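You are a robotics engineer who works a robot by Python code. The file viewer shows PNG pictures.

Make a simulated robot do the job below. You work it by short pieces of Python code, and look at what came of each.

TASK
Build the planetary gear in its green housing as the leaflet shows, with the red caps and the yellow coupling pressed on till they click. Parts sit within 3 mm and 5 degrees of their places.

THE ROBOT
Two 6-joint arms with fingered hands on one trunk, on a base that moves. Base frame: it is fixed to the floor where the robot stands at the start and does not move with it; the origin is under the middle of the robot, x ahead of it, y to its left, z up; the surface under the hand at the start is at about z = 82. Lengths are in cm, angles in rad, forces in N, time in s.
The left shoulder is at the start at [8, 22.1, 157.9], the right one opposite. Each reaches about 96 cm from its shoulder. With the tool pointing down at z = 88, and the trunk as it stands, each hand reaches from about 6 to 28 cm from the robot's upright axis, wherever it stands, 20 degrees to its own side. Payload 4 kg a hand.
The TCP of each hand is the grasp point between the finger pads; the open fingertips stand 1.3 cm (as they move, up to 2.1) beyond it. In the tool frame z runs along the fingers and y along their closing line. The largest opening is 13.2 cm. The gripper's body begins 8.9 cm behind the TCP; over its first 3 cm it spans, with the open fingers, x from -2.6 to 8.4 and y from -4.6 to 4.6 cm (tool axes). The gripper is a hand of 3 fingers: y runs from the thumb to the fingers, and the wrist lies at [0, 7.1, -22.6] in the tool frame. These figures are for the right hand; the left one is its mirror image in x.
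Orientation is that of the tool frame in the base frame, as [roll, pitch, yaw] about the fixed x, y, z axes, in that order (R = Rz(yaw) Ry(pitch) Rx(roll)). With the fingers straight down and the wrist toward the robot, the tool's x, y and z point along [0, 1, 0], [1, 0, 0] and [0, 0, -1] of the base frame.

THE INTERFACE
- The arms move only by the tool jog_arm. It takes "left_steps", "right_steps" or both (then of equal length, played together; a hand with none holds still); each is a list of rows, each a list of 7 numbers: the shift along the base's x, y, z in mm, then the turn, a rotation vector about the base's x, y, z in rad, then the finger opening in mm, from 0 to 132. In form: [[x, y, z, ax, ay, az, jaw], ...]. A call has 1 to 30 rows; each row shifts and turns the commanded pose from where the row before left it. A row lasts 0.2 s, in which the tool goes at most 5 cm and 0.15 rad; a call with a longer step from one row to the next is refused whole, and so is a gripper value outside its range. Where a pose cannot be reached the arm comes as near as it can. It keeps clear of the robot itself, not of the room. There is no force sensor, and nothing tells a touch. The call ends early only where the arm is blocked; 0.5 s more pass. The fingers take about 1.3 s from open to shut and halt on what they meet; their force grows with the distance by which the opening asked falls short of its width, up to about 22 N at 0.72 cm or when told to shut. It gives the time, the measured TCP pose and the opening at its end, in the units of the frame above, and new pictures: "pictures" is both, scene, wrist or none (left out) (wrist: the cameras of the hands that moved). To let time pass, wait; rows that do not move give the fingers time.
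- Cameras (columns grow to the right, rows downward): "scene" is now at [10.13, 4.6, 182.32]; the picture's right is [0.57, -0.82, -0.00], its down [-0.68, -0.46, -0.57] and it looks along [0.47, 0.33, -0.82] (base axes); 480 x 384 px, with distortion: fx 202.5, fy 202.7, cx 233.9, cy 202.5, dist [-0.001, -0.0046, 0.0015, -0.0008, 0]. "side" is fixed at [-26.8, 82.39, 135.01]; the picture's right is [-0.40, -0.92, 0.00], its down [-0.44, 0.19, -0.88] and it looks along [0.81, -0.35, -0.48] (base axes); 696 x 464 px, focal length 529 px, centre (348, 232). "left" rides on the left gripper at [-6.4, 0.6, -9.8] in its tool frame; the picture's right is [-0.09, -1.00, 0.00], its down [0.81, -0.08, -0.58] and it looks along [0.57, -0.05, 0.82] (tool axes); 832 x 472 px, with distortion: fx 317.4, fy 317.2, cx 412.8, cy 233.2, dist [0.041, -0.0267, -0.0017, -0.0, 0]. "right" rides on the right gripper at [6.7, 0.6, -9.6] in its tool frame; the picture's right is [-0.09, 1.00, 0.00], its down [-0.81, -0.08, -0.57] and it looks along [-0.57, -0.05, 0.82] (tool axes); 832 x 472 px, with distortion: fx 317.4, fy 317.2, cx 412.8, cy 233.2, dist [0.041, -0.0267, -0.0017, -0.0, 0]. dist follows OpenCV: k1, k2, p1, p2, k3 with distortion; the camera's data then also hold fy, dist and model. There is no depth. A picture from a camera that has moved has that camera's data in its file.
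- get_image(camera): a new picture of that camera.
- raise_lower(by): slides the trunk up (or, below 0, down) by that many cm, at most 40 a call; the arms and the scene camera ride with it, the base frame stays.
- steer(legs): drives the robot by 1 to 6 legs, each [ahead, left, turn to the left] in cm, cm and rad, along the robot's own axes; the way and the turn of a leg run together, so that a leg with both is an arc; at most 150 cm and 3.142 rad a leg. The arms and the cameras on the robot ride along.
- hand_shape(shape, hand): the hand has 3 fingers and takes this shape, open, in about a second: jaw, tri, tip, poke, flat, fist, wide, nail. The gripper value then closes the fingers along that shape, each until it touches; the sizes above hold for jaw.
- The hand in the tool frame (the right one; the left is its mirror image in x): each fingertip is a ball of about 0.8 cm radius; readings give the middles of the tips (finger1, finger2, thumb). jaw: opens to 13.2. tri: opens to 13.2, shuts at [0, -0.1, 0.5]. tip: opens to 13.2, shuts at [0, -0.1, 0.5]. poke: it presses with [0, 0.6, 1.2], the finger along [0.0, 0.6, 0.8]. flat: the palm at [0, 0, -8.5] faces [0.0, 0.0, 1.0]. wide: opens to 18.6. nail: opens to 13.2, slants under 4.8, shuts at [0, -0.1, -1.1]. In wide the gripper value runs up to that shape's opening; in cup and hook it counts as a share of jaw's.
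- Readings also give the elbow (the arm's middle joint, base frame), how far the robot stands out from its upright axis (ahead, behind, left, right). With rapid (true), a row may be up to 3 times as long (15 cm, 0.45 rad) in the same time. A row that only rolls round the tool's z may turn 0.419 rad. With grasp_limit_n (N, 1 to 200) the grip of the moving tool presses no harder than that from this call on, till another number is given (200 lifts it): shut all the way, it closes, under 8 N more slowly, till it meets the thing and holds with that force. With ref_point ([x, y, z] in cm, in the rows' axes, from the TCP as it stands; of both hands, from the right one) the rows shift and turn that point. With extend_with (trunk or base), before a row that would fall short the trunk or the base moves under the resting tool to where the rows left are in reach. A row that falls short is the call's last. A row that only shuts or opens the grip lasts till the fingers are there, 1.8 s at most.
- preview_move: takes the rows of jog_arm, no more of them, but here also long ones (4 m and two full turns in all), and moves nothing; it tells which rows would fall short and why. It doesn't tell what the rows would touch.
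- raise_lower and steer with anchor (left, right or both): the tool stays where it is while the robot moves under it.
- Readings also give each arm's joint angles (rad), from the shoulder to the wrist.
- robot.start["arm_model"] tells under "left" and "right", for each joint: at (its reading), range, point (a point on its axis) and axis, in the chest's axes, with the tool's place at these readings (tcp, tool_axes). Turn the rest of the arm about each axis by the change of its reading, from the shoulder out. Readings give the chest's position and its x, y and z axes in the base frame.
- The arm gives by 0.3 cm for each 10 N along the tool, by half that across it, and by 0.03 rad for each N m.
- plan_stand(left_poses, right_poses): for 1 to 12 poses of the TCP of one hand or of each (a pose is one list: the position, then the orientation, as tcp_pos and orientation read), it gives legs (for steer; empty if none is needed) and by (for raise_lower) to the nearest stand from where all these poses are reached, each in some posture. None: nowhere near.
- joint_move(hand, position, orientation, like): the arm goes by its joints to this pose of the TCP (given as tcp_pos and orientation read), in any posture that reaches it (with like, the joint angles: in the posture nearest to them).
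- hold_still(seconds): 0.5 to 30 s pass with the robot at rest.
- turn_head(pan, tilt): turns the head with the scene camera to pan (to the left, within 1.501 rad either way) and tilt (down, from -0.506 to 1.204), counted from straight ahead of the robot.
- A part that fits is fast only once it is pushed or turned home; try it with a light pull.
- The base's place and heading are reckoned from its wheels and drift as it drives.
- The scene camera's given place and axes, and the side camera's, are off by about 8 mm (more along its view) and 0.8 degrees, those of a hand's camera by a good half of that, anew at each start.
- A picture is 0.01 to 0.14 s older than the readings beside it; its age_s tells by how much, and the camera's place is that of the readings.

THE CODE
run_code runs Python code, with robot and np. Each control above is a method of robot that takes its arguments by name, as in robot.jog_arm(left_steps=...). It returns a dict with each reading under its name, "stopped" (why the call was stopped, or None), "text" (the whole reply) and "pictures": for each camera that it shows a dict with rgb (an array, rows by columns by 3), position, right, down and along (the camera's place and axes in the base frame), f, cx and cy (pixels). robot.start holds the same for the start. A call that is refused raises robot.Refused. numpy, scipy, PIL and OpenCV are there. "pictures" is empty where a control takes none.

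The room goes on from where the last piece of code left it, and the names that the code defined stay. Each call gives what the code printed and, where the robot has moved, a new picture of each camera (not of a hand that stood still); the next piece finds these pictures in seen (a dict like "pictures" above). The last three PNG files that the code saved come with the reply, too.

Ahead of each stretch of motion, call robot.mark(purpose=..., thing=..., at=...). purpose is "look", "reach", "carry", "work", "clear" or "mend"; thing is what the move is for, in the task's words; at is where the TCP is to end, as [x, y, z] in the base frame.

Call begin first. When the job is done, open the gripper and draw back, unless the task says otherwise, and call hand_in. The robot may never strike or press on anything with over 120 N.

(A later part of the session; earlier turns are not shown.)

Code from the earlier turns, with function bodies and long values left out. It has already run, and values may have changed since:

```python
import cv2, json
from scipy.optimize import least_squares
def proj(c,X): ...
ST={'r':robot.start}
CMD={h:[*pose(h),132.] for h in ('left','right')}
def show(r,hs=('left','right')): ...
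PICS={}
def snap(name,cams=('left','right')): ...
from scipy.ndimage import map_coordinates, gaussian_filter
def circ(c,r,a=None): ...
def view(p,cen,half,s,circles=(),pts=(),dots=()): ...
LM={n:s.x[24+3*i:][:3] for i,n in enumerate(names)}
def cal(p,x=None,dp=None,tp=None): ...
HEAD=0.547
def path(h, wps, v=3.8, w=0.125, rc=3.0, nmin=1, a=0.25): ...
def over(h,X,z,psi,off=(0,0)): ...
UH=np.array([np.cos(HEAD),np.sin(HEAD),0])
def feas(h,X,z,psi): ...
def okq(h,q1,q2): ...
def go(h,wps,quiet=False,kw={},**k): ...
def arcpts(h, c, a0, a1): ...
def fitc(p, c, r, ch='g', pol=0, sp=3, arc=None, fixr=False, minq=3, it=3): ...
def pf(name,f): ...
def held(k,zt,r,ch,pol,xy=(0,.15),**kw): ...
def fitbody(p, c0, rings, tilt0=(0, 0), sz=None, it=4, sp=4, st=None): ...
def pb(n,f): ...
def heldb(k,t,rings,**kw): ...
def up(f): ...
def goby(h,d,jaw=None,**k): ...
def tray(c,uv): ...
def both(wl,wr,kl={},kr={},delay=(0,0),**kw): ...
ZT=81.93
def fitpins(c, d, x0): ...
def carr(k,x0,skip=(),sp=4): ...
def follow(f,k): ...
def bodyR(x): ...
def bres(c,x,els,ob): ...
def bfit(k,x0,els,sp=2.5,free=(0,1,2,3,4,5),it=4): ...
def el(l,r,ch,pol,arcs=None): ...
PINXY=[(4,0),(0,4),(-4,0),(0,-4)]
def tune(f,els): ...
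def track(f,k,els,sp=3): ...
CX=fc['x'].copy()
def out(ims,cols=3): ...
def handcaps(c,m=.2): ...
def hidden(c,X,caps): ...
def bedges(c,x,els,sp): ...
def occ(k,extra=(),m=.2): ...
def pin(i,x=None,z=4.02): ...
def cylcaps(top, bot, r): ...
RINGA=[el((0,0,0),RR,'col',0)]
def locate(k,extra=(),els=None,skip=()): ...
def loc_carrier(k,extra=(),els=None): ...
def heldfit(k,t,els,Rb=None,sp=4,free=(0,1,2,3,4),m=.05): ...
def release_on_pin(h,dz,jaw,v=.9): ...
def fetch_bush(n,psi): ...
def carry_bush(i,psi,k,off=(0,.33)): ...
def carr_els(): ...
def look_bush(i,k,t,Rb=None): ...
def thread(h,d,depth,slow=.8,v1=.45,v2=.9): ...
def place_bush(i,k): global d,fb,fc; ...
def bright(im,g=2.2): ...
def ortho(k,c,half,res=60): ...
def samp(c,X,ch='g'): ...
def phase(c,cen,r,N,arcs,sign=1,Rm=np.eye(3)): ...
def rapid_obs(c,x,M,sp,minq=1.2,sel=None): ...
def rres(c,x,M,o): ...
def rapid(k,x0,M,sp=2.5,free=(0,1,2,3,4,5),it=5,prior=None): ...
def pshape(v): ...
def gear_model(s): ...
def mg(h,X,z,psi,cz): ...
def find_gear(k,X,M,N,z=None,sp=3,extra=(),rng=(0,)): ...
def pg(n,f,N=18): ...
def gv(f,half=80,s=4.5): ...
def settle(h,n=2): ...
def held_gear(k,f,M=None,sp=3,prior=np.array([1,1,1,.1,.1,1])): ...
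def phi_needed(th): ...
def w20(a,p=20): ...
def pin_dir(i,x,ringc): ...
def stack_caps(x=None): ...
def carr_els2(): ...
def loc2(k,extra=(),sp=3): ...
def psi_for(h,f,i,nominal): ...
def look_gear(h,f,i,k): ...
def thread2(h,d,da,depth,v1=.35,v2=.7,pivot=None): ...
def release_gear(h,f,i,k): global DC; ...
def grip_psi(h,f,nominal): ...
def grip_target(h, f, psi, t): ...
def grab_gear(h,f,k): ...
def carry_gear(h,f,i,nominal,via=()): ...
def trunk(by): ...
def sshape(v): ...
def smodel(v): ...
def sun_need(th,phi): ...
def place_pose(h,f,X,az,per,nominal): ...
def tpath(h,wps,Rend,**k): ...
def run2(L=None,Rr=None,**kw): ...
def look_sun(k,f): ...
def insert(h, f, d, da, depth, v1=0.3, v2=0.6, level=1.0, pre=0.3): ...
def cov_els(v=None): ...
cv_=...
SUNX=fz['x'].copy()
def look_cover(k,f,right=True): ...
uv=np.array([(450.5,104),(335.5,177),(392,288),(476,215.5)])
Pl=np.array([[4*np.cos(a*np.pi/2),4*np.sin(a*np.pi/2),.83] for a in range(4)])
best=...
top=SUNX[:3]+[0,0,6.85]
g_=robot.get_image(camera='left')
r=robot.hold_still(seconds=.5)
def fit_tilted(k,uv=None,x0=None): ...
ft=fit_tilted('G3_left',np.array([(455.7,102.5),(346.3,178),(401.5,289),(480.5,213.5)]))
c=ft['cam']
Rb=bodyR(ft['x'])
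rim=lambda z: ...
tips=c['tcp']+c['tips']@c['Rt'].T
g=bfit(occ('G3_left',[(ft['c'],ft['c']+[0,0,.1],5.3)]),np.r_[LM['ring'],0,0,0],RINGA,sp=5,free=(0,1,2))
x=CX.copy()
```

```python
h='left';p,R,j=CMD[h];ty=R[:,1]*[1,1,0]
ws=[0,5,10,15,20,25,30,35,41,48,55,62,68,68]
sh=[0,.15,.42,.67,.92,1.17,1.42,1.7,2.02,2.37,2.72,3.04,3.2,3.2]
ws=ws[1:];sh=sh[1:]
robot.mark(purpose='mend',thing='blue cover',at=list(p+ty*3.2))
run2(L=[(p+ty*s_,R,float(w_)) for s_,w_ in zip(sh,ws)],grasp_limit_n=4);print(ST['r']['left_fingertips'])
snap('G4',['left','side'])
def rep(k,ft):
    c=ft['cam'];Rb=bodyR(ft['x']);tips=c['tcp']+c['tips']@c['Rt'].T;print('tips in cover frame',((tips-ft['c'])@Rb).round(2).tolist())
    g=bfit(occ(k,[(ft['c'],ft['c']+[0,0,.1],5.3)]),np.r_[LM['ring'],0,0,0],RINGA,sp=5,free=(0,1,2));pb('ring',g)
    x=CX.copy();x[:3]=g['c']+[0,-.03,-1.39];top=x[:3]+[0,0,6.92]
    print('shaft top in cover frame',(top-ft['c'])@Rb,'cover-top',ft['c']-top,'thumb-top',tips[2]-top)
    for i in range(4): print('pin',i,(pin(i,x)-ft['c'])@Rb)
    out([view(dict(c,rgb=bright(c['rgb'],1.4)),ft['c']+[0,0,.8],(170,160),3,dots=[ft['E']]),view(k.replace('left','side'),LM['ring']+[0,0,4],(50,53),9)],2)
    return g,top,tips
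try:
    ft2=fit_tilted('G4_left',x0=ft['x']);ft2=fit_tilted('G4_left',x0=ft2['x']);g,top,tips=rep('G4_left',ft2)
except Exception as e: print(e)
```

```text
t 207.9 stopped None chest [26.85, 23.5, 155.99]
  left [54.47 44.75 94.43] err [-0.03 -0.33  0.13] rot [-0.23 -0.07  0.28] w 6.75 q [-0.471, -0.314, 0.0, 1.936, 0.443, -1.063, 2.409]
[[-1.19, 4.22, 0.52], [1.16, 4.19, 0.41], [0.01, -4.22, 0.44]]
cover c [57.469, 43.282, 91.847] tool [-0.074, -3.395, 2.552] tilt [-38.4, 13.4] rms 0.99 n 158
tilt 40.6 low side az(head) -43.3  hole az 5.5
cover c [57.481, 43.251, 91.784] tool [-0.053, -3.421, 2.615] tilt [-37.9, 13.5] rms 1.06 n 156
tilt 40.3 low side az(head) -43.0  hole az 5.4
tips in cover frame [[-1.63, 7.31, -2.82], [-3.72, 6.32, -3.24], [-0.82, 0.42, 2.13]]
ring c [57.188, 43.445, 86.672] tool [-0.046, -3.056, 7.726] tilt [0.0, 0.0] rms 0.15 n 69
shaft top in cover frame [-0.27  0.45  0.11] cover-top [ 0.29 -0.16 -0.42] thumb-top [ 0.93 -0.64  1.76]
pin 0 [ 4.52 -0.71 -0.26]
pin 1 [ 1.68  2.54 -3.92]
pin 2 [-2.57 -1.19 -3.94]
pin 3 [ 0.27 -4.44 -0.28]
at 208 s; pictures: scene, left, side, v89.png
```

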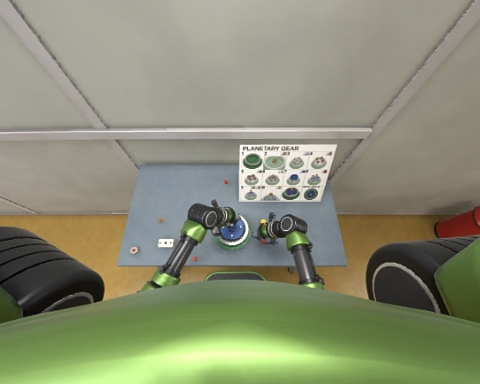

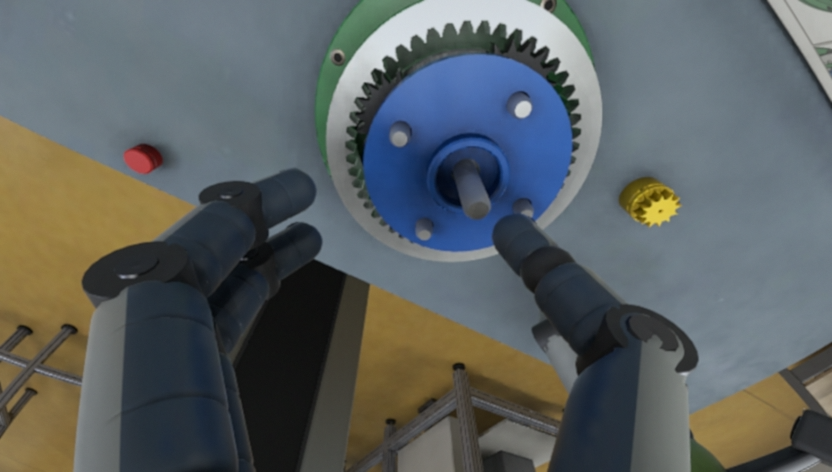

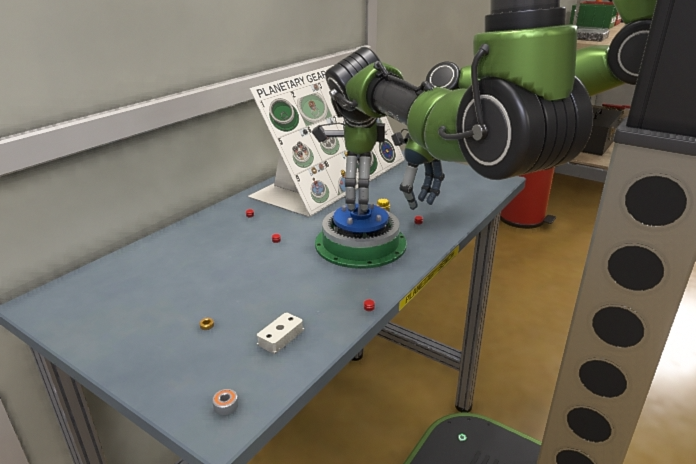

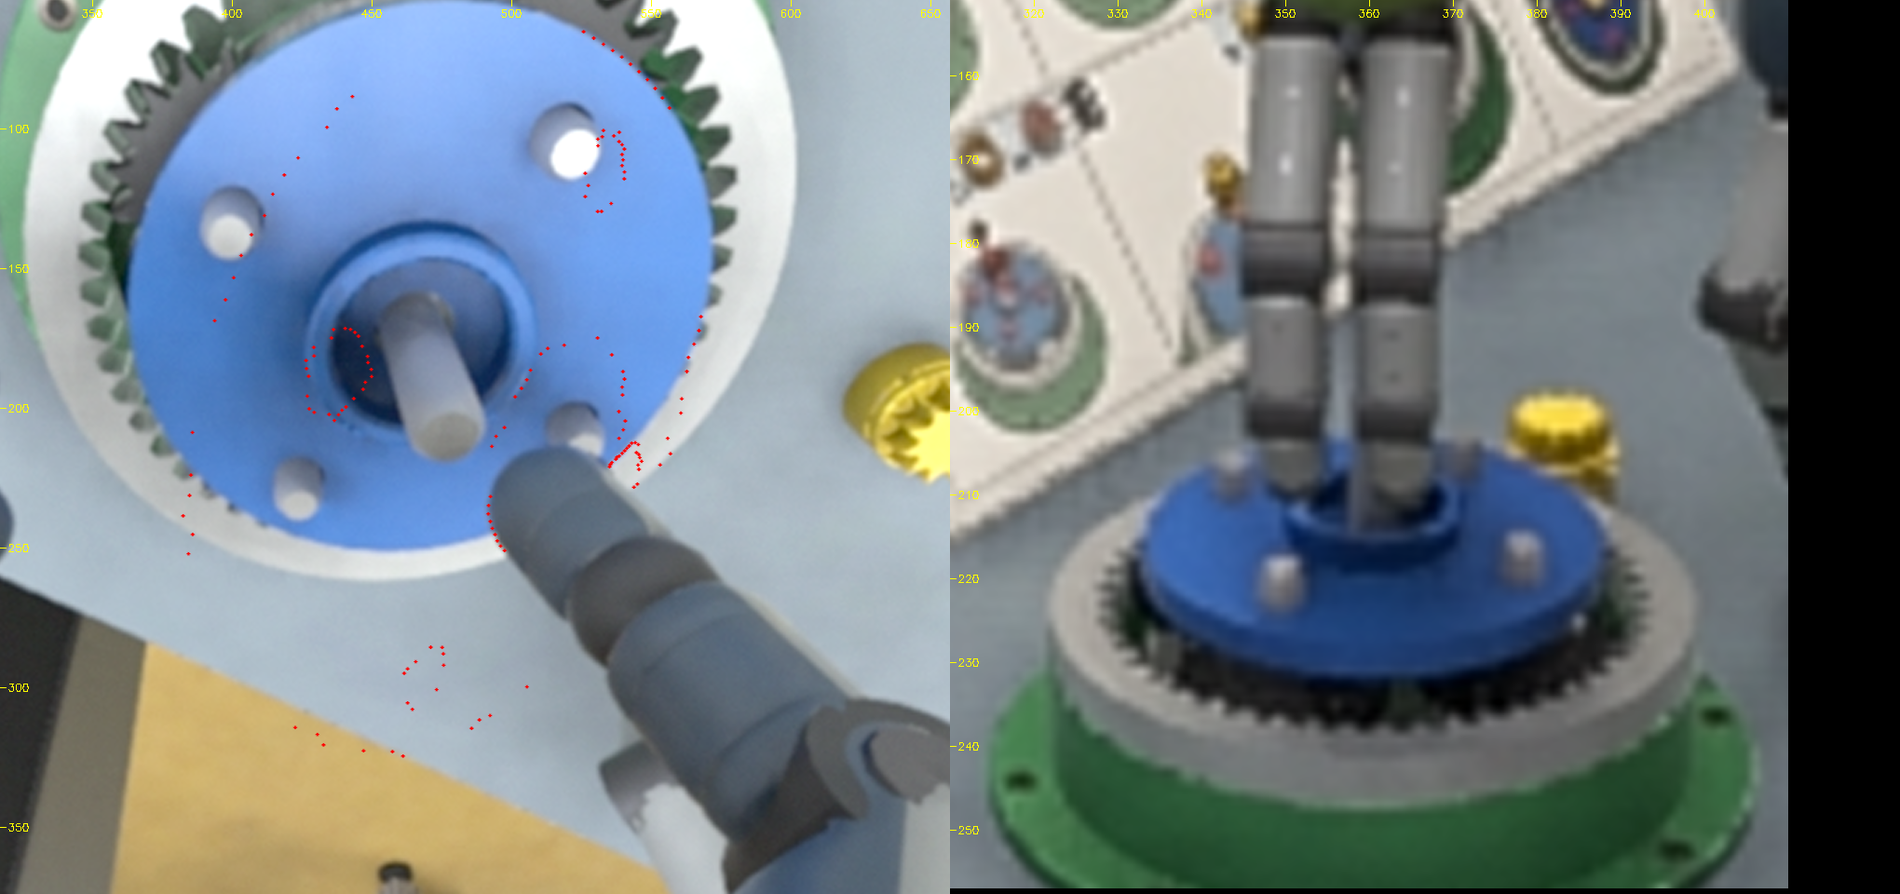

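```python
snap('G5',['left','right'])
def covfit(k,extra=(),free=(0,1,2,3,4),x0=None):
    ex=list(extra)+[(LM['ring']+[0,0,1.5],LM['ring']+[0,0,5.4],.62)]+[(pin(i,z=3),pin(i,z=3.7),.56) for i in range(4)]
    c=occ(k,ex,m=.1)
    g=bfit(occ(k,ex+cylcaps(LM['ring']+[0,0,1.2],LM['ring']+[0,0,1.0],5.5)),np.r_[LM['ring'],0,0,0],RINGA,sp=5,free=(0,1,2))
    E=cov_els()[:3]
    fcv=bfit(c,np.r_[g['c']+[0,0,.73],0,0,CX[5]] if x0 is None else x0,E,sp=5,free=free)
    print('cover - ring',fcv['c']-g['c'],'tilt',np.degrees(fcv['tilt']),'rms %.2f'%fcv['rms'],'ring',g['c']);return g,fcv
g,fcv=covfit('G5_left')
c=occ('G5_left',[(LM['ring']+[0,0,1.5],LM['ring']+[0,0,5.4],.62)],m=.1)
PE=[el([*PINXY[i],0],.35,'g',0) for i in range(4)]
best=None
for dy in (-2,0,2,4):
    f_=bfit(c,np.r_[g['c']+[0,0,2.63],0,0,CX[5]+np.radians(dy)],PE,sp=2.5,free=(0,1,2,5));n=sum((abs(r)<.6).sum() for r in f_['rs'])
    if best is None or n>best[0]: best=(n,f_)
fp=best[1];print('pin tops - ring',fp['c']-g['c'],'yaw',np.degrees(fp['x'][5]-HEAD),best[0])
st=bfit(occ('G5_left'),np.r_[g['c']+[0,0,5.53],0,0,0],[el([0,0,0],.46,'g',0)],sp=4,free=(0,1));print('shaft top',st['c']-g['c'])
out([view(dict(c,rgb=bright(c['rgb'],1.3)),fcv['c']+[0,0,.8],(150,130),5,dots=[fcv['E'],fp['E'],st['E'],g['E']])]);out([bright(PICS['G5_right']['rgb'],1.3)[:420,:400].repeat(3,0).repeat(3,1)])
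```

```text
cover - ring [0.03 0.02 0.84] tilt [-0.58 -0.17] rms 0.44 ring [57.19 43.44 86.69]
pin tops - ring [-0.02 -0.01  2.63] yaw 1.1328948946439255 102
shaft top [-0.03 -0.07  5.53]
at 208 s; pictures: v90.png, v91.png
```

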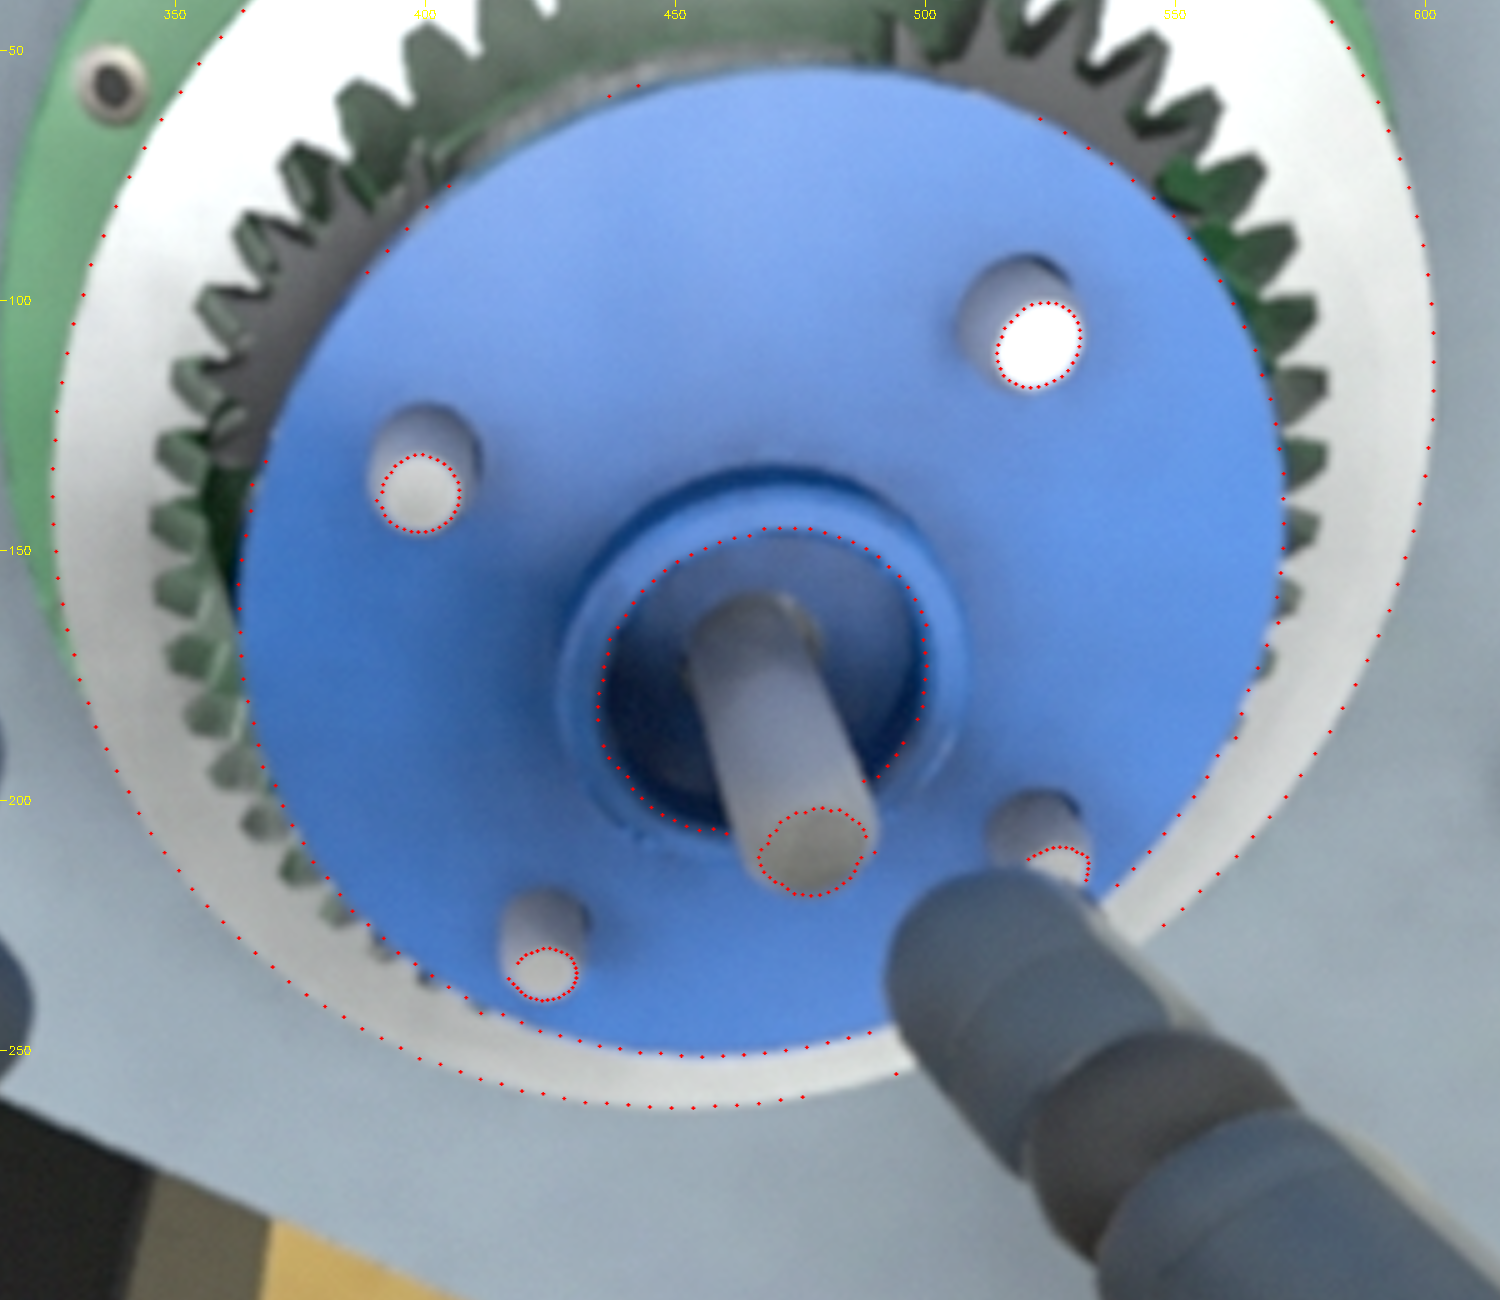

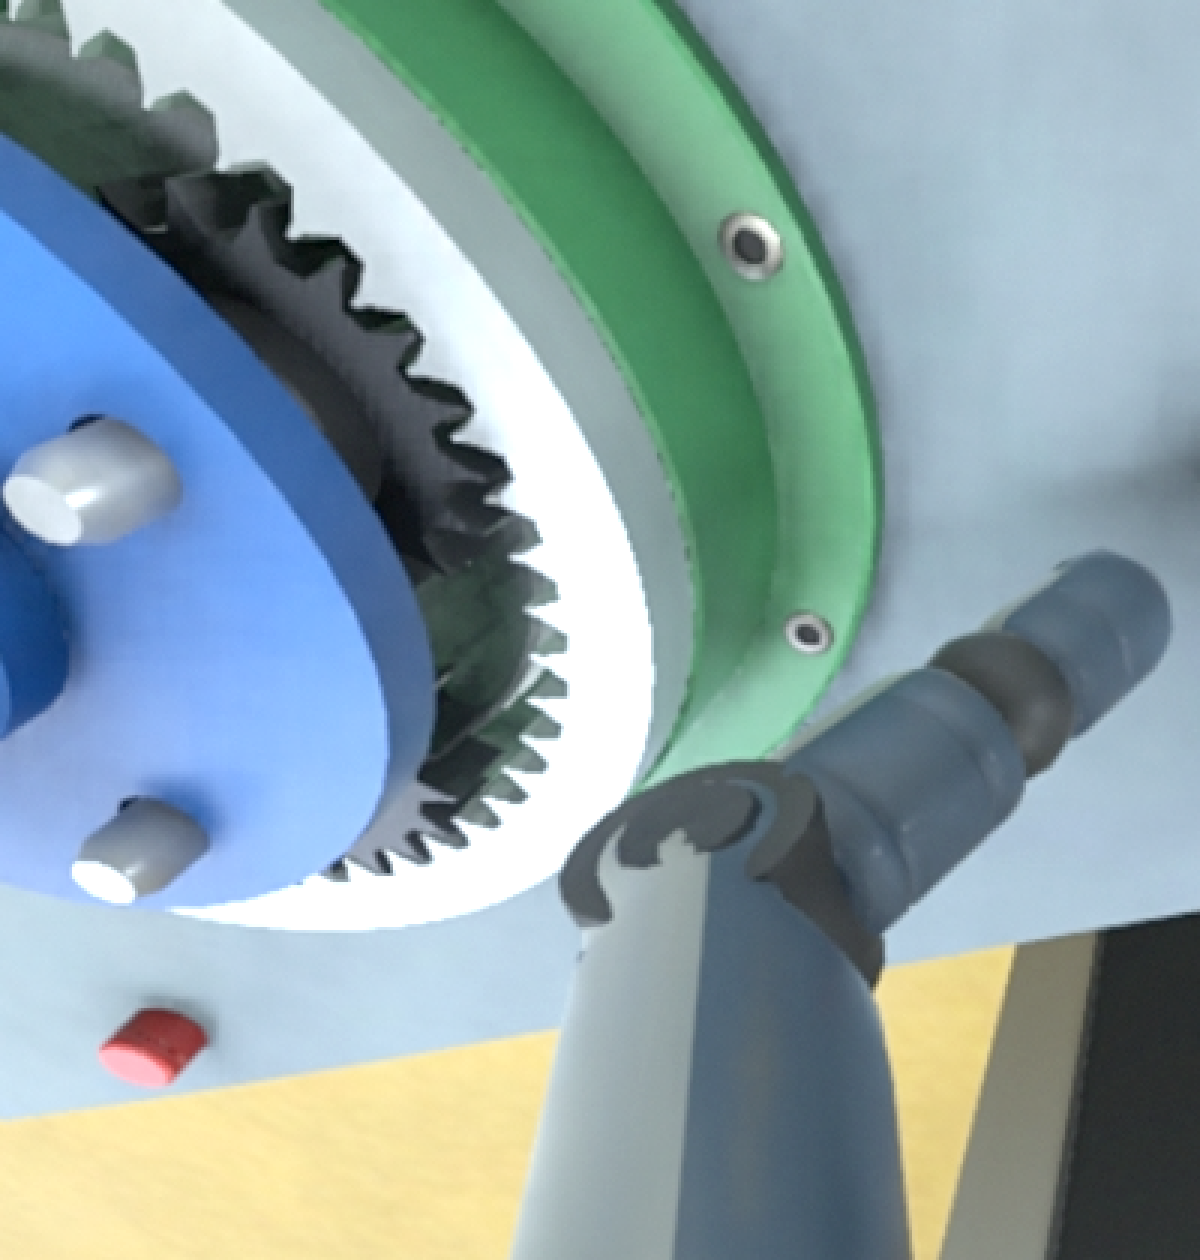

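```python
CX[5]=fp['x'][5]
ims=[view('G5_right',LM['capD']+[0,0,-.5],30,10),view('D_right',LM['capD']+[0,0,-.5],40,7.5),view('F_left',LM['capB']+[0,0,-.5],25,12),view('G5_left',LM['capC']+[0,0,-.5],25,12),view('E3_right',LM['capD']+[0,0,-.5],30,10),view('C_left',LM['capA']+[0,0,-.5],20,15)]
out(ims,3)
```

```text
at 208 s; pictures: v92.png
```

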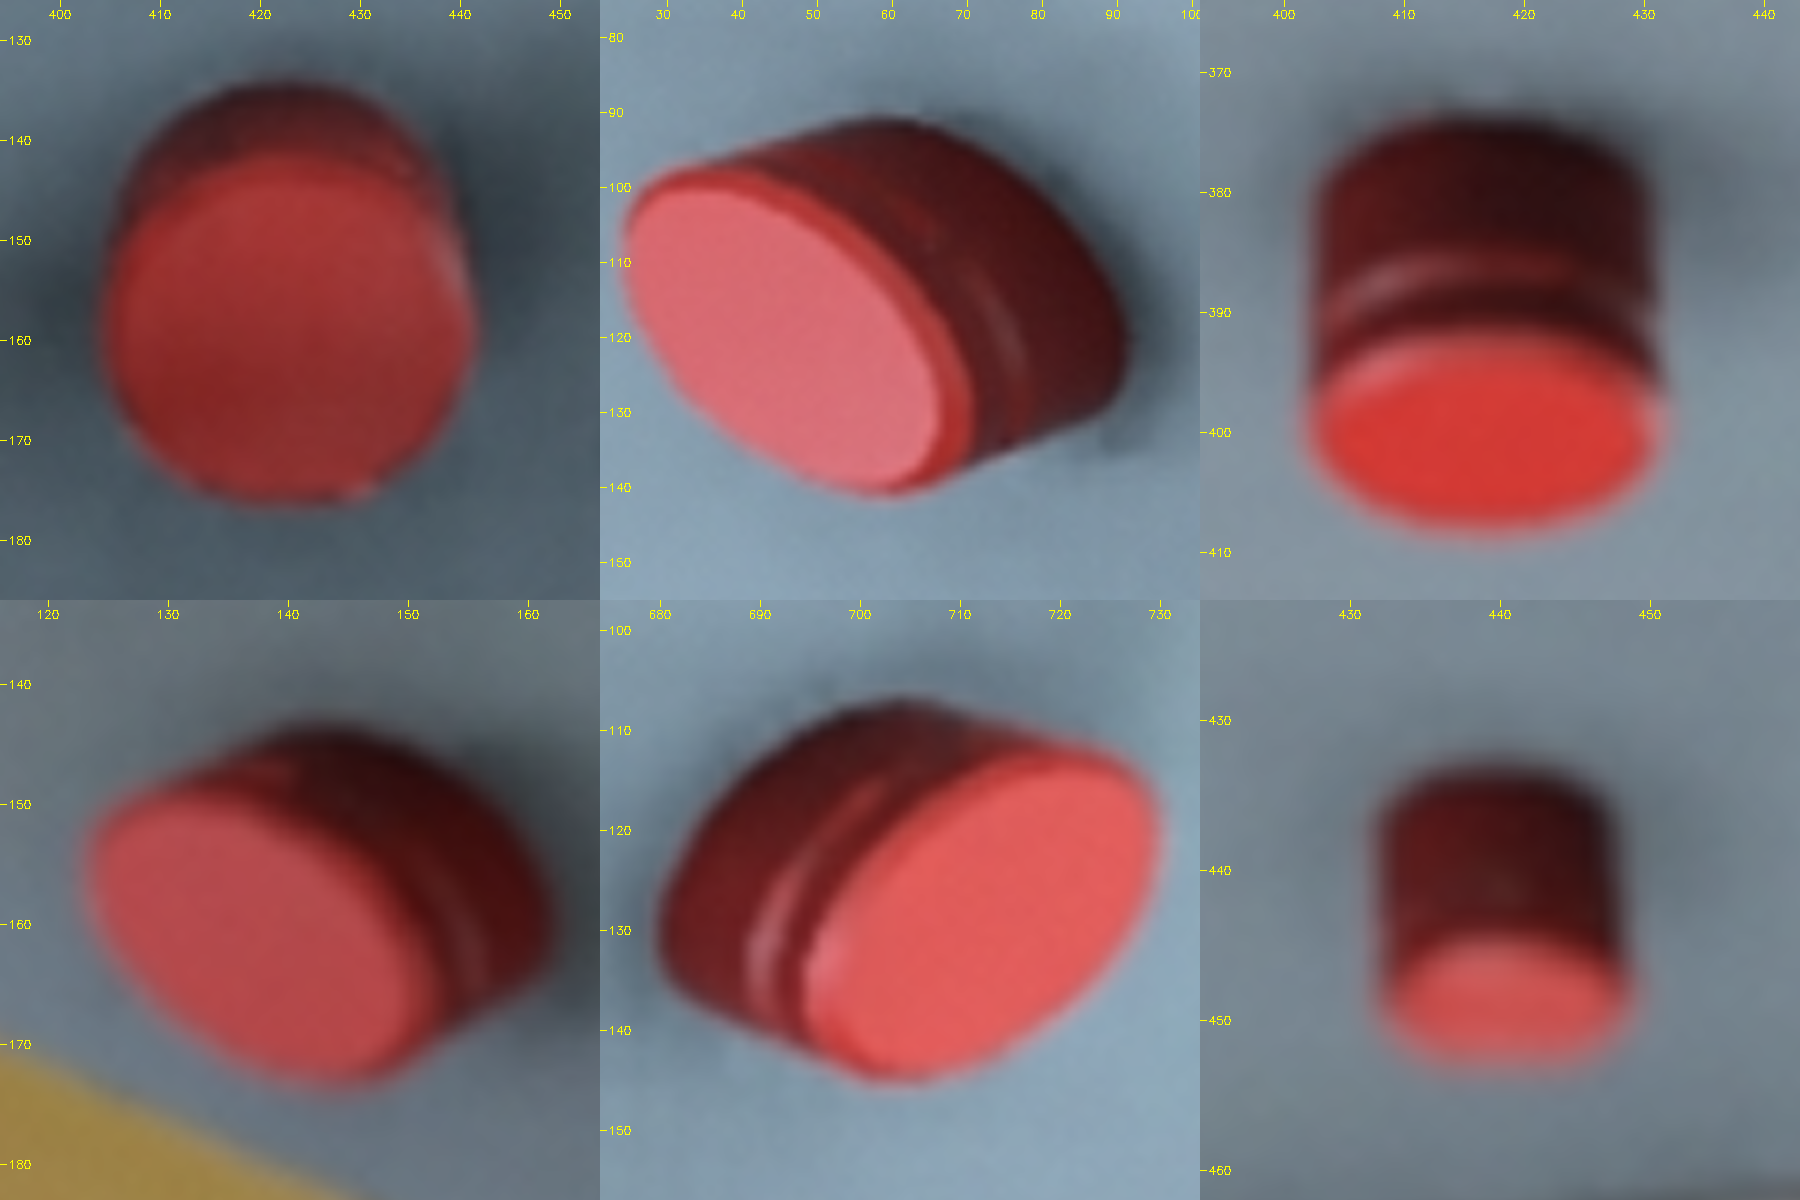

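```python
from scipy.spatial import ConvexHull
_A=np.linspace(0,2*np.pi,72,endpoint=False)
def silpts(x,rings): return x[:3]+np.vstack([circ([0,0,z],r,_A) for r,z in rings])@bodyR(x).T
def hull(c,x,rings):
    X=silpts(x,rings);u=proj(c,X);v=ConvexHull(u).vertices;return X[v],u[v]
def sil_obs(c,x,rings,sp,mode):
    X,u=hull(c,x,rings);X=np.vstack([X,X[:1]]);u=np.vstack([u,u[:1]]);s=np.r_[0,np.cumsum(np.linalg.norm(np.diff(u,axis=0),axis=1))];t=np.arange(0,s[-1],2.)
    I=lambda A,t:np.c_[tuple(np.interp(t%s[-1],s,A[:,k]) for k in range(A.shape[1]))]
    U=I(u,t);X3=I(X,t);T=I(u,t+1)-I(u,t-1);n=np.c_[T[:,1],-T[:,0]];n/=np.linalg.norm(n,axis=1)[:,None];n*=np.sign(((U-u.mean(0))*n).sum(1))[:,None]
    k=np.ones(len(U),bool) if not c.get('caps') else ~hidden(c,X3,c['caps']);U,n=U[k],n[k]
    rgb=c['rgb'].astype(float);ss=np.arange(-sp-1,sp+1.01,.25);pts=U[:,None]+ss[None,:,None]*n[:,None]
    pr=np.stack([map_coordinates(rgb[...,k],[pts[...,1],pts[...,0]],order=1,mode='nearest') for k in range(3)],-1)
    g=gaussian_filter(pr,(0,2,0),order=(0,1,0),mode='nearest')*4
    g=np.linalg.norm(g,axis=2) if mode is None else g@np.array(mode,float)
    i=g[:,4:-4].argmax(1)+4;k=np.arange(len(U));a,b,cc=g[k,i-1],g[k,i],g[k,i+1];ok=(b>=a)&(b>=cc)&(b>2.5)
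    return (U+(ss[i]+.125*(a-cc)/np.minimum(a-2*b+cc,-1e-9))[:,None]*n)[ok],len(U)
def sil_res(c,x,rings,E):
    q=ConvexHull(proj(c,silpts(x,rings))).equations;return (E@q[:,:2].T+q[:,2]).max(1)
RED=(-.5,.5,.5)
def silfit(k,x0,rings,free=(0,1),sp=4,mode=RED,prior=None,it=4):
    c=occ(k,m=.05) if isinstance(k,str) else k;x=np.array(x0,float);free=list(free);xp=x.copy()
    def mk(y): z=x.copy();z[free]=y;return z
    for i in range(it):
        E,N=sil_obs(c,x,rings,sp if i<2 else 2,mode)
        x=mk(least_squares(lambda y:np.r_[sil_res(c,mk(y),rings,E),[] if prior is None else np.tile((mk(y)-xp)/prior*.25,4)],x[free],loss='soft_l1',f_scale=.4,diff_step=None,x_scale=.1).x)
    e=sil_res(c,x,rings,E);f=dict(x=x,c=x[:3],tilt=x[3:5],E=E[abs(e)<1],Eall=E,rms=float(np.median(abs(e))*1.48),cam=c,N=N)
    if 'tcp' in c: f['t']=c['Rt'].T@(x[:3]-c['tcp']);f['tt']=np.degrees(c['Rt'].T@np.r_[x[3:5],0])[:2];f['Rb']=c['Rt'].T@bodyR(x)
    return f
capr=lambda v:[(v[0],0),(v[0],v[1]-.08),(v[0]-.08,v[1])]
cp=np.array([.88,1.15]);obs=[('G5_right','capD'),('D_right','capD'),('F_left','capB'),('G5_left','capC'),('E3_right','capD'),('C_left','capA'),('E_left','capB')]
FS=[silfit(k,np.r_[LM[n][:2],ZT,0,0,0],capr(cp),sp=5) for k,n in obs]
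for it in range(3):
    y=least_squares(lambda y:np.concatenate([sil_res(f_['cam'],np.r_[y[2+2*i:4+2*i],ZT,0,0,0],capr(y[:2]),f_['Eall']) for i,f_ in enumerate(FS)]),np.r_[cp,np.concatenate([f_['c'][:2] for f_ in FS])],loss='soft_l1',f_scale=.4).x;cp=y[:2]
    FS=[silfit(f_['cam'],np.r_[y[2+2*i:4+2*i],ZT,0,0,0],capr(cp),sp=2) for i,f_ in enumerate(FS)]
print(cp)
for (k,n),f_ in zip(obs,FS): pb(k+' '+n,f_)
CAPR=capr(cp)
out([view(f_['cam'],f_['c']+[0,0,.5],40,7.5,dots=[f_['E']]) for f_ in FS[:6]],3)
```

```text
[0.88 1.19]
G5_right capD c [60.434, 28.155, 81.93] tool [0.07, 0.073, 5.586] tilt [0.0, 0.0] rms 0.15 n 60
D_right capD c [60.375, 28.164, 81.93] tool [3.707, -15.008, 4.186] tilt [0.0, 0.0] rms 0.19 n 92
F_left capB c [65.311, 58.573, 81.93] tool [12.173, -1.687, 1.324] tilt [0.0, 0.0] rms 0.13 n 54
G5_left capC c [37.232, 51.263, 81.93] tool [3.66, 18.07, 12.395] tilt [0.0, 0.0] rms 0.31 n 54
E3_right capD c [60.484, 28.12, 81.93] tool [-0.866, 15.58, 8.433] tilt [0.0, 0.0] rms 0.16 n 69
C_left capA c [78.927, 60.601, 81.93] tool [30.464, -6.21, 5.842] tilt [0.0, 0.0] rms 0.33 n 32
E_left capB c [65.345, 58.589, 81.93] tool [12.432, -1.704, 1.709] tilt [0.0, 0.0] rms 0.10 n 53
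at 208 s; pictures: v93.png
```

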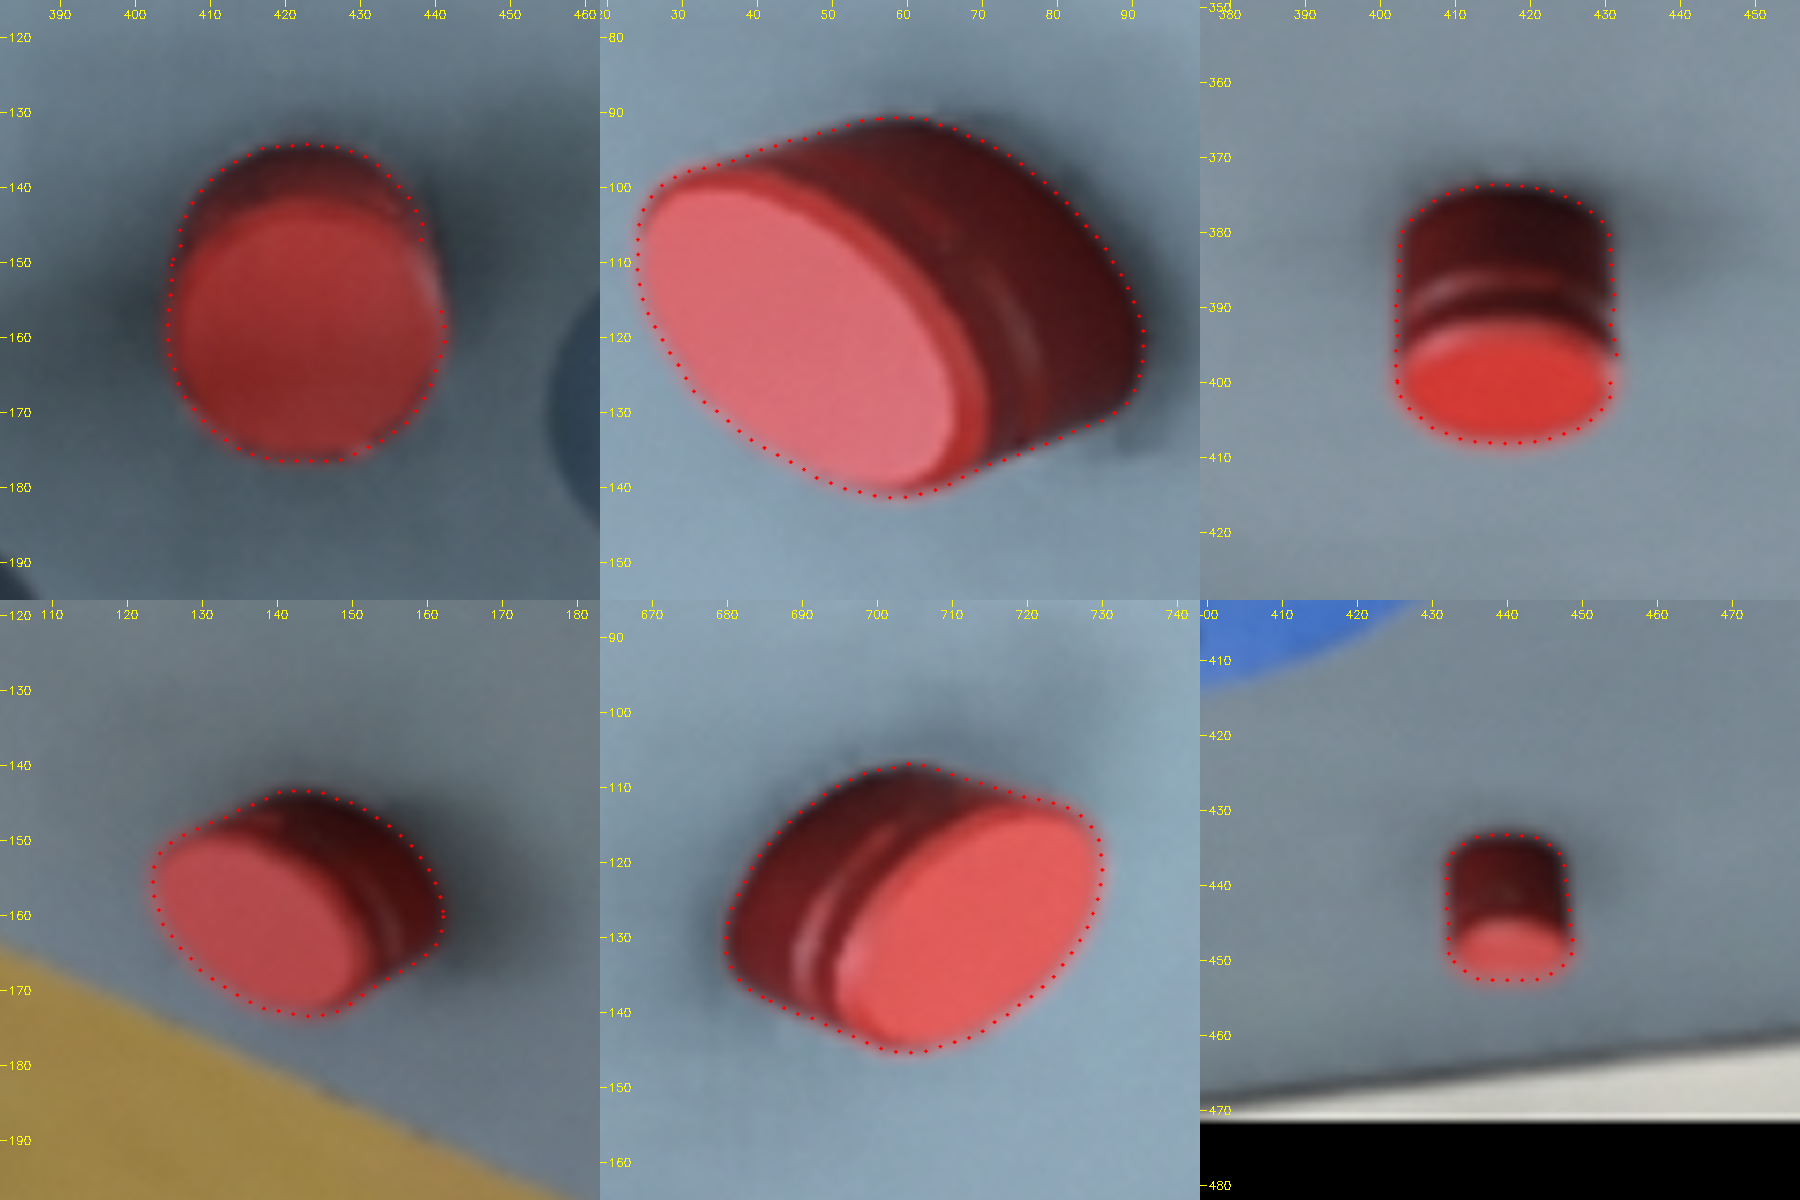

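```python
for n,i in (('capD',0),('capB',2),('capC',3),('capA',5)): LM[n]=np.r_[FS[i]['c'][:2],ZT]
print('capB',[(psi,mg('left',LM['capB'],83.5,psi,155.9)) for psi in range(60,140,10)])
print('pin3 right',[(psi,mg('right',pin(3),89.9,psi,155.9),mg('right',pin(3),93,psi,155.9)) for psi in range(25,70,5)])
print('capD right',[(psi,mg('right',LM['capD'],83.5,psi,155.9),mg('right',LM['capD'],92,psi,155.9)) for psi in range(40,110,10)])
print('pin1 left',[(psi,mg('left',pin(1),89.9,psi,155.9),mg('left',pin(1),93,psi,155.9),mg('left',pin(1),93,psi,151.5)) for psi in range(25,70,5)])
print('capC left',[(psi,mg('left',LM['capC'],83.5,psi,155.9),mg('left',LM['capC'],92,psi,155.9)) for psi in range(40,110,10)])
print('capA left',[(psi,[mg('left',LM['capA'],83.5,psi,cz) for cz in (155.9,154,153,152,151)]) for psi in range(100,150,10)])
```

```text
capB [(60, ' 0.50'), (70, ' 0.57'), (80, ' 0.66'), (90, ' 0.75'), (100, ' 0.86'), (110, ' 0.97'), (120, ' 1.08'), (130, ' 0.88')]
pin3 right [(25, ' 0.07', '-0.01'), (30, ' 0.11', ' 0.03'), (35, ' 0.15', ' 0.08'), (40, ' 0.20', ' 0.12'), (45, ' 0.24', ' 0.17'), (50, ' 0.29', ' 0.22'), (55, ' 0.34', ' 0.27'), (60, ' 0.40', ' 0.33'), (65, ' 0.45', ' 0.38')]
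capD right [(40, ' 0.21', '-0.00'), (50, ' 0.29', ' 0.08'), (60, ' 0.38', ' 0.18'), (70, ' 0.47', ' 0.28'), (80, ' 0.58', ' 0.39'), (90, ' 0.69', ' 0.51'), (100, ' 0.80', ' 0.63')]
pin1 left [(25, ' 0.03', '-0.05', '-0.16'), (30, ' 0.07', '-0.01', '-0.11'), (35, ' 0.11', ' 0.04', '-0.07'), (40, ' 0.15', ' 0.08', '-0.02'), (45, ' 0.20', ' 0.13', ' 0.03'), (50, ' 0.25', ' 0.18', ' 0.08'), (55, ' 0.30', ' 0.23', ' 0.13'), (60, ' 0.35', ' 0.28', ' 0.18'), (65, ' 0.40', ' 0.33', ' 0.23')]
capC left [(40, ' 0.17', '-0.04'), (50, ' 0.23', ' 0.02'), (60, ' 0.30', ' 0.10'), (70, ' 0.38', ' 0.19'), (80, ' 0.47', ' 0.29'), (90, '  B  ', '  B  '), (100, '  B  ', '  B  ')]
capA left [(100, ['  -- ', '  -- ', '  -- ', '  -- ', ' 0.30']), (110, ['  -- ', '  -- ', '  -- ', ' 0.38', ' 0.51']), (120, ['  -- ', '  -- ', ' 0.40', ' 0.53', ' 0.62']), (130, ['  -- ', ' 0.39', ' 0.53', ' 0.62', ' 0.69']), (140, ['  -- ', ' 0.49', ' 0.60', ' 0.62', ' 0.59'])]
at 208 s; pictures: none, as the robot has not moved
```

```python
TOFF={'right':np.array([0.,.33,1.56]),'left':np.array([.03,.23,1.56])}
T=grip_target('right',FS[0],85,TOFF['right']);print(T)
robot.mark(purpose='reach',thing='red cap',at=list(T))
p=CMD['left'][0];B=LM['capB']
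L=path('left',[(p+[0,0,.8],None,66),(np.r_[B[:2],93.5]-UH*2,85,30),(over('left',B,87,75,(0,.23)),75,24)],v=3,rc=2)
Rr=path('right',[(T+[0,0,1.6],85,22),(T,85,22)],v=.8,rc=1)
run2(L,Rr)
snap('H',['left','right'])
def cap_on_table(k,X):
    f=silfit(k,np.r_[X[:2],ZT,0,0,0],CAPR,sp=6);f=silfit(f['cam'],f['x'],CAPR,free=(0,1,2),sp=2,prior=np.array([1,1,.08]+[1]*0));pb('cap',f);return f
fD=cap_on_table('H_right',LM['capD']);fB=cap_on_table('H_left',B)
cv1=lambda f,half=50,s=8:view(dict(f['cam'],rgb=bright(f['cam']['rgb'],1.5)),f['c']+[0,0,.6],half,s,dots=[f['E']])
out([cv1(fD),cv1(fB)],2)
```

```text
[60.22 28.52 83.47]
t 210.2 stopped None chest [26.9, 23.53, 155.9]
  left [65.29 58.36 87.23] err [-0.09  0.01  0.23] rot [-0.07 -0.08  0.14] w 2.4 q [-0.126, 0.23, 0.0, 1.138, 0.695, -1.503, 1.333]
  right [60.34 28.52 83.41] err [ 0.12 -0.   -0.06] rot [-0.17 -0.12  0.33] w 2.36 q [-0.077, -0.314, 0.0, 1.607, 0.712, -1.367, 1.382]
Traceback (most recent call last):
  File "code129", line 11, in <module>
    fD=cap_on_table('H_right',LM['capD']);fB=cap_on_table('H_left',B)
  File "code129", line 10, in cap_on_table
    f=silfit(k,np.r_[X[:2],ZT,0,0,0],CAPR,sp=6);f=silfit(f['cam'],f['x'],CAPR,free=(0,1,2),sp=2,prior=np.array([1,1,.08]+[1]*0));pb('cap',f);return f
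                                                  ~~~~~~^^^^^^^^^^^^^^^^^^^^^^^^^^^^^^^^^^^^^^^^^^^^^^^^^^^^^^^^^^^^^^^^^^^^^^^^
  File "code127", line 25, in silfit
    x=mk(least_squares(lambda y:np.r_[sil_res(c,mk(y),rings,E),[] if prior is None else np.tile((mk(y)-xp)/prior*.25,4)],x[free],loss='soft_l1',f_scale=.4,diff_step=None,x_scale=.1).x)
         ~~~~~~~~~~~~~^^^^^^^^^^^^^^^^^^^^^^^^^^^^^^^^^^^^^^^^^^^^^^^^^^^^^^^^^^^^^^^^^^^^^^^^^^^^^^^^^^^^^^^^^^^^^^^^^^^^^^^^^^^^^^^^^^^^^^^^^^^^^^^^^^^^^^^^^^^^^^^^^^^^^^^^^^^^^^^
  File "code127", line 25, in <lambda>
    x=mk(least_squares(lambda y:np.r_[sil_res(c,mk(y),rings,E),[] if prior is None else np.tile((mk(y)-xp)/prior*.25,4)],x[free],loss='soft_l1',f_scale=.4,diff_step=None,x_scale=.1).x)
                                                                                                ~~~~~~~~~~^~~~~~
ValueError: operands could not be broadcast together with shapes (6,) (3,)
at 210 s; pictures: scene, right, left, side
```

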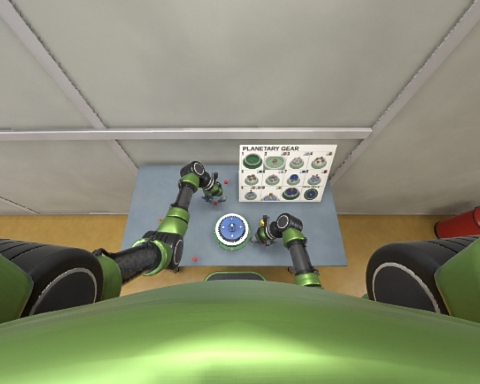

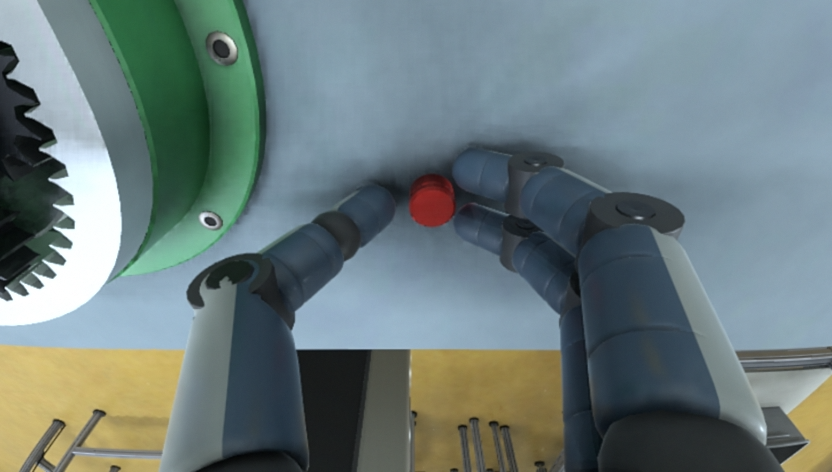

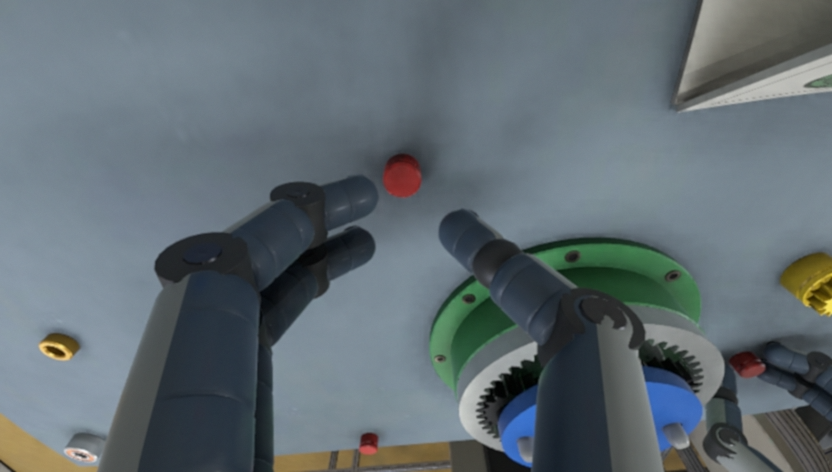

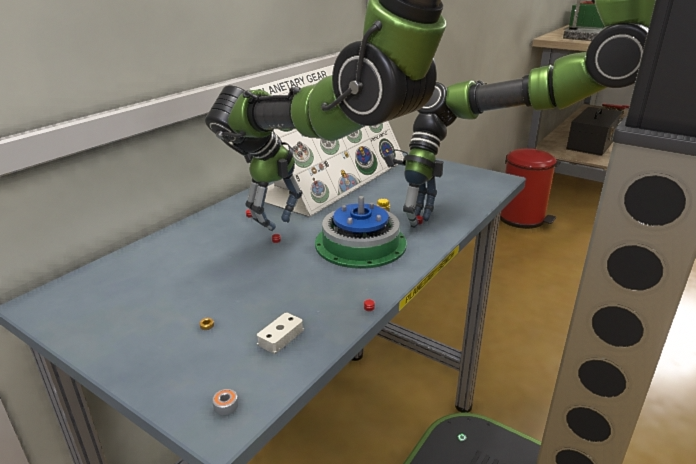

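```python
def cap_on_table(k,X):
    f=silfit(k,np.r_[X[:2],ZT,0,0,0],CAPR,sp=6);f=silfit(f['cam'],f['x'],CAPR,free=(0,1,2),sp=2,prior=np.array([1,1,.04,1,1,1]));pb('cap',f);return f
fD=cap_on_table('H_right',LM['capD']);fB=cap_on_table('H_left',B);print(ST['r']['right_fingertips'])
cv1=lambda f,half=50,s=8:view(dict(f['cam'],rgb=bright(f['cam']['rgb'],1.5)),f['c']+[0,0,.6],half,s,dots=[f['E']])
out([cv1(fD),cv1(fB)],2)
```

```text
cap c [60.437, 28.164, 81.973] tool [-0.184, 0.33, 1.492] tilt [0.0, 0.0] rms 0.19 n 71
cap c [65.444, 58.729, 82.046] tool [-0.205, 0.272, 5.168] tilt [0.0, 0.0] rms 0.17 n 65
[[1.12, 1.79, 0.54], [-1.28, 1.88, 0.46], [0.06, -2.05, 0.36]]
at 210 s; pictures: v94.png
```

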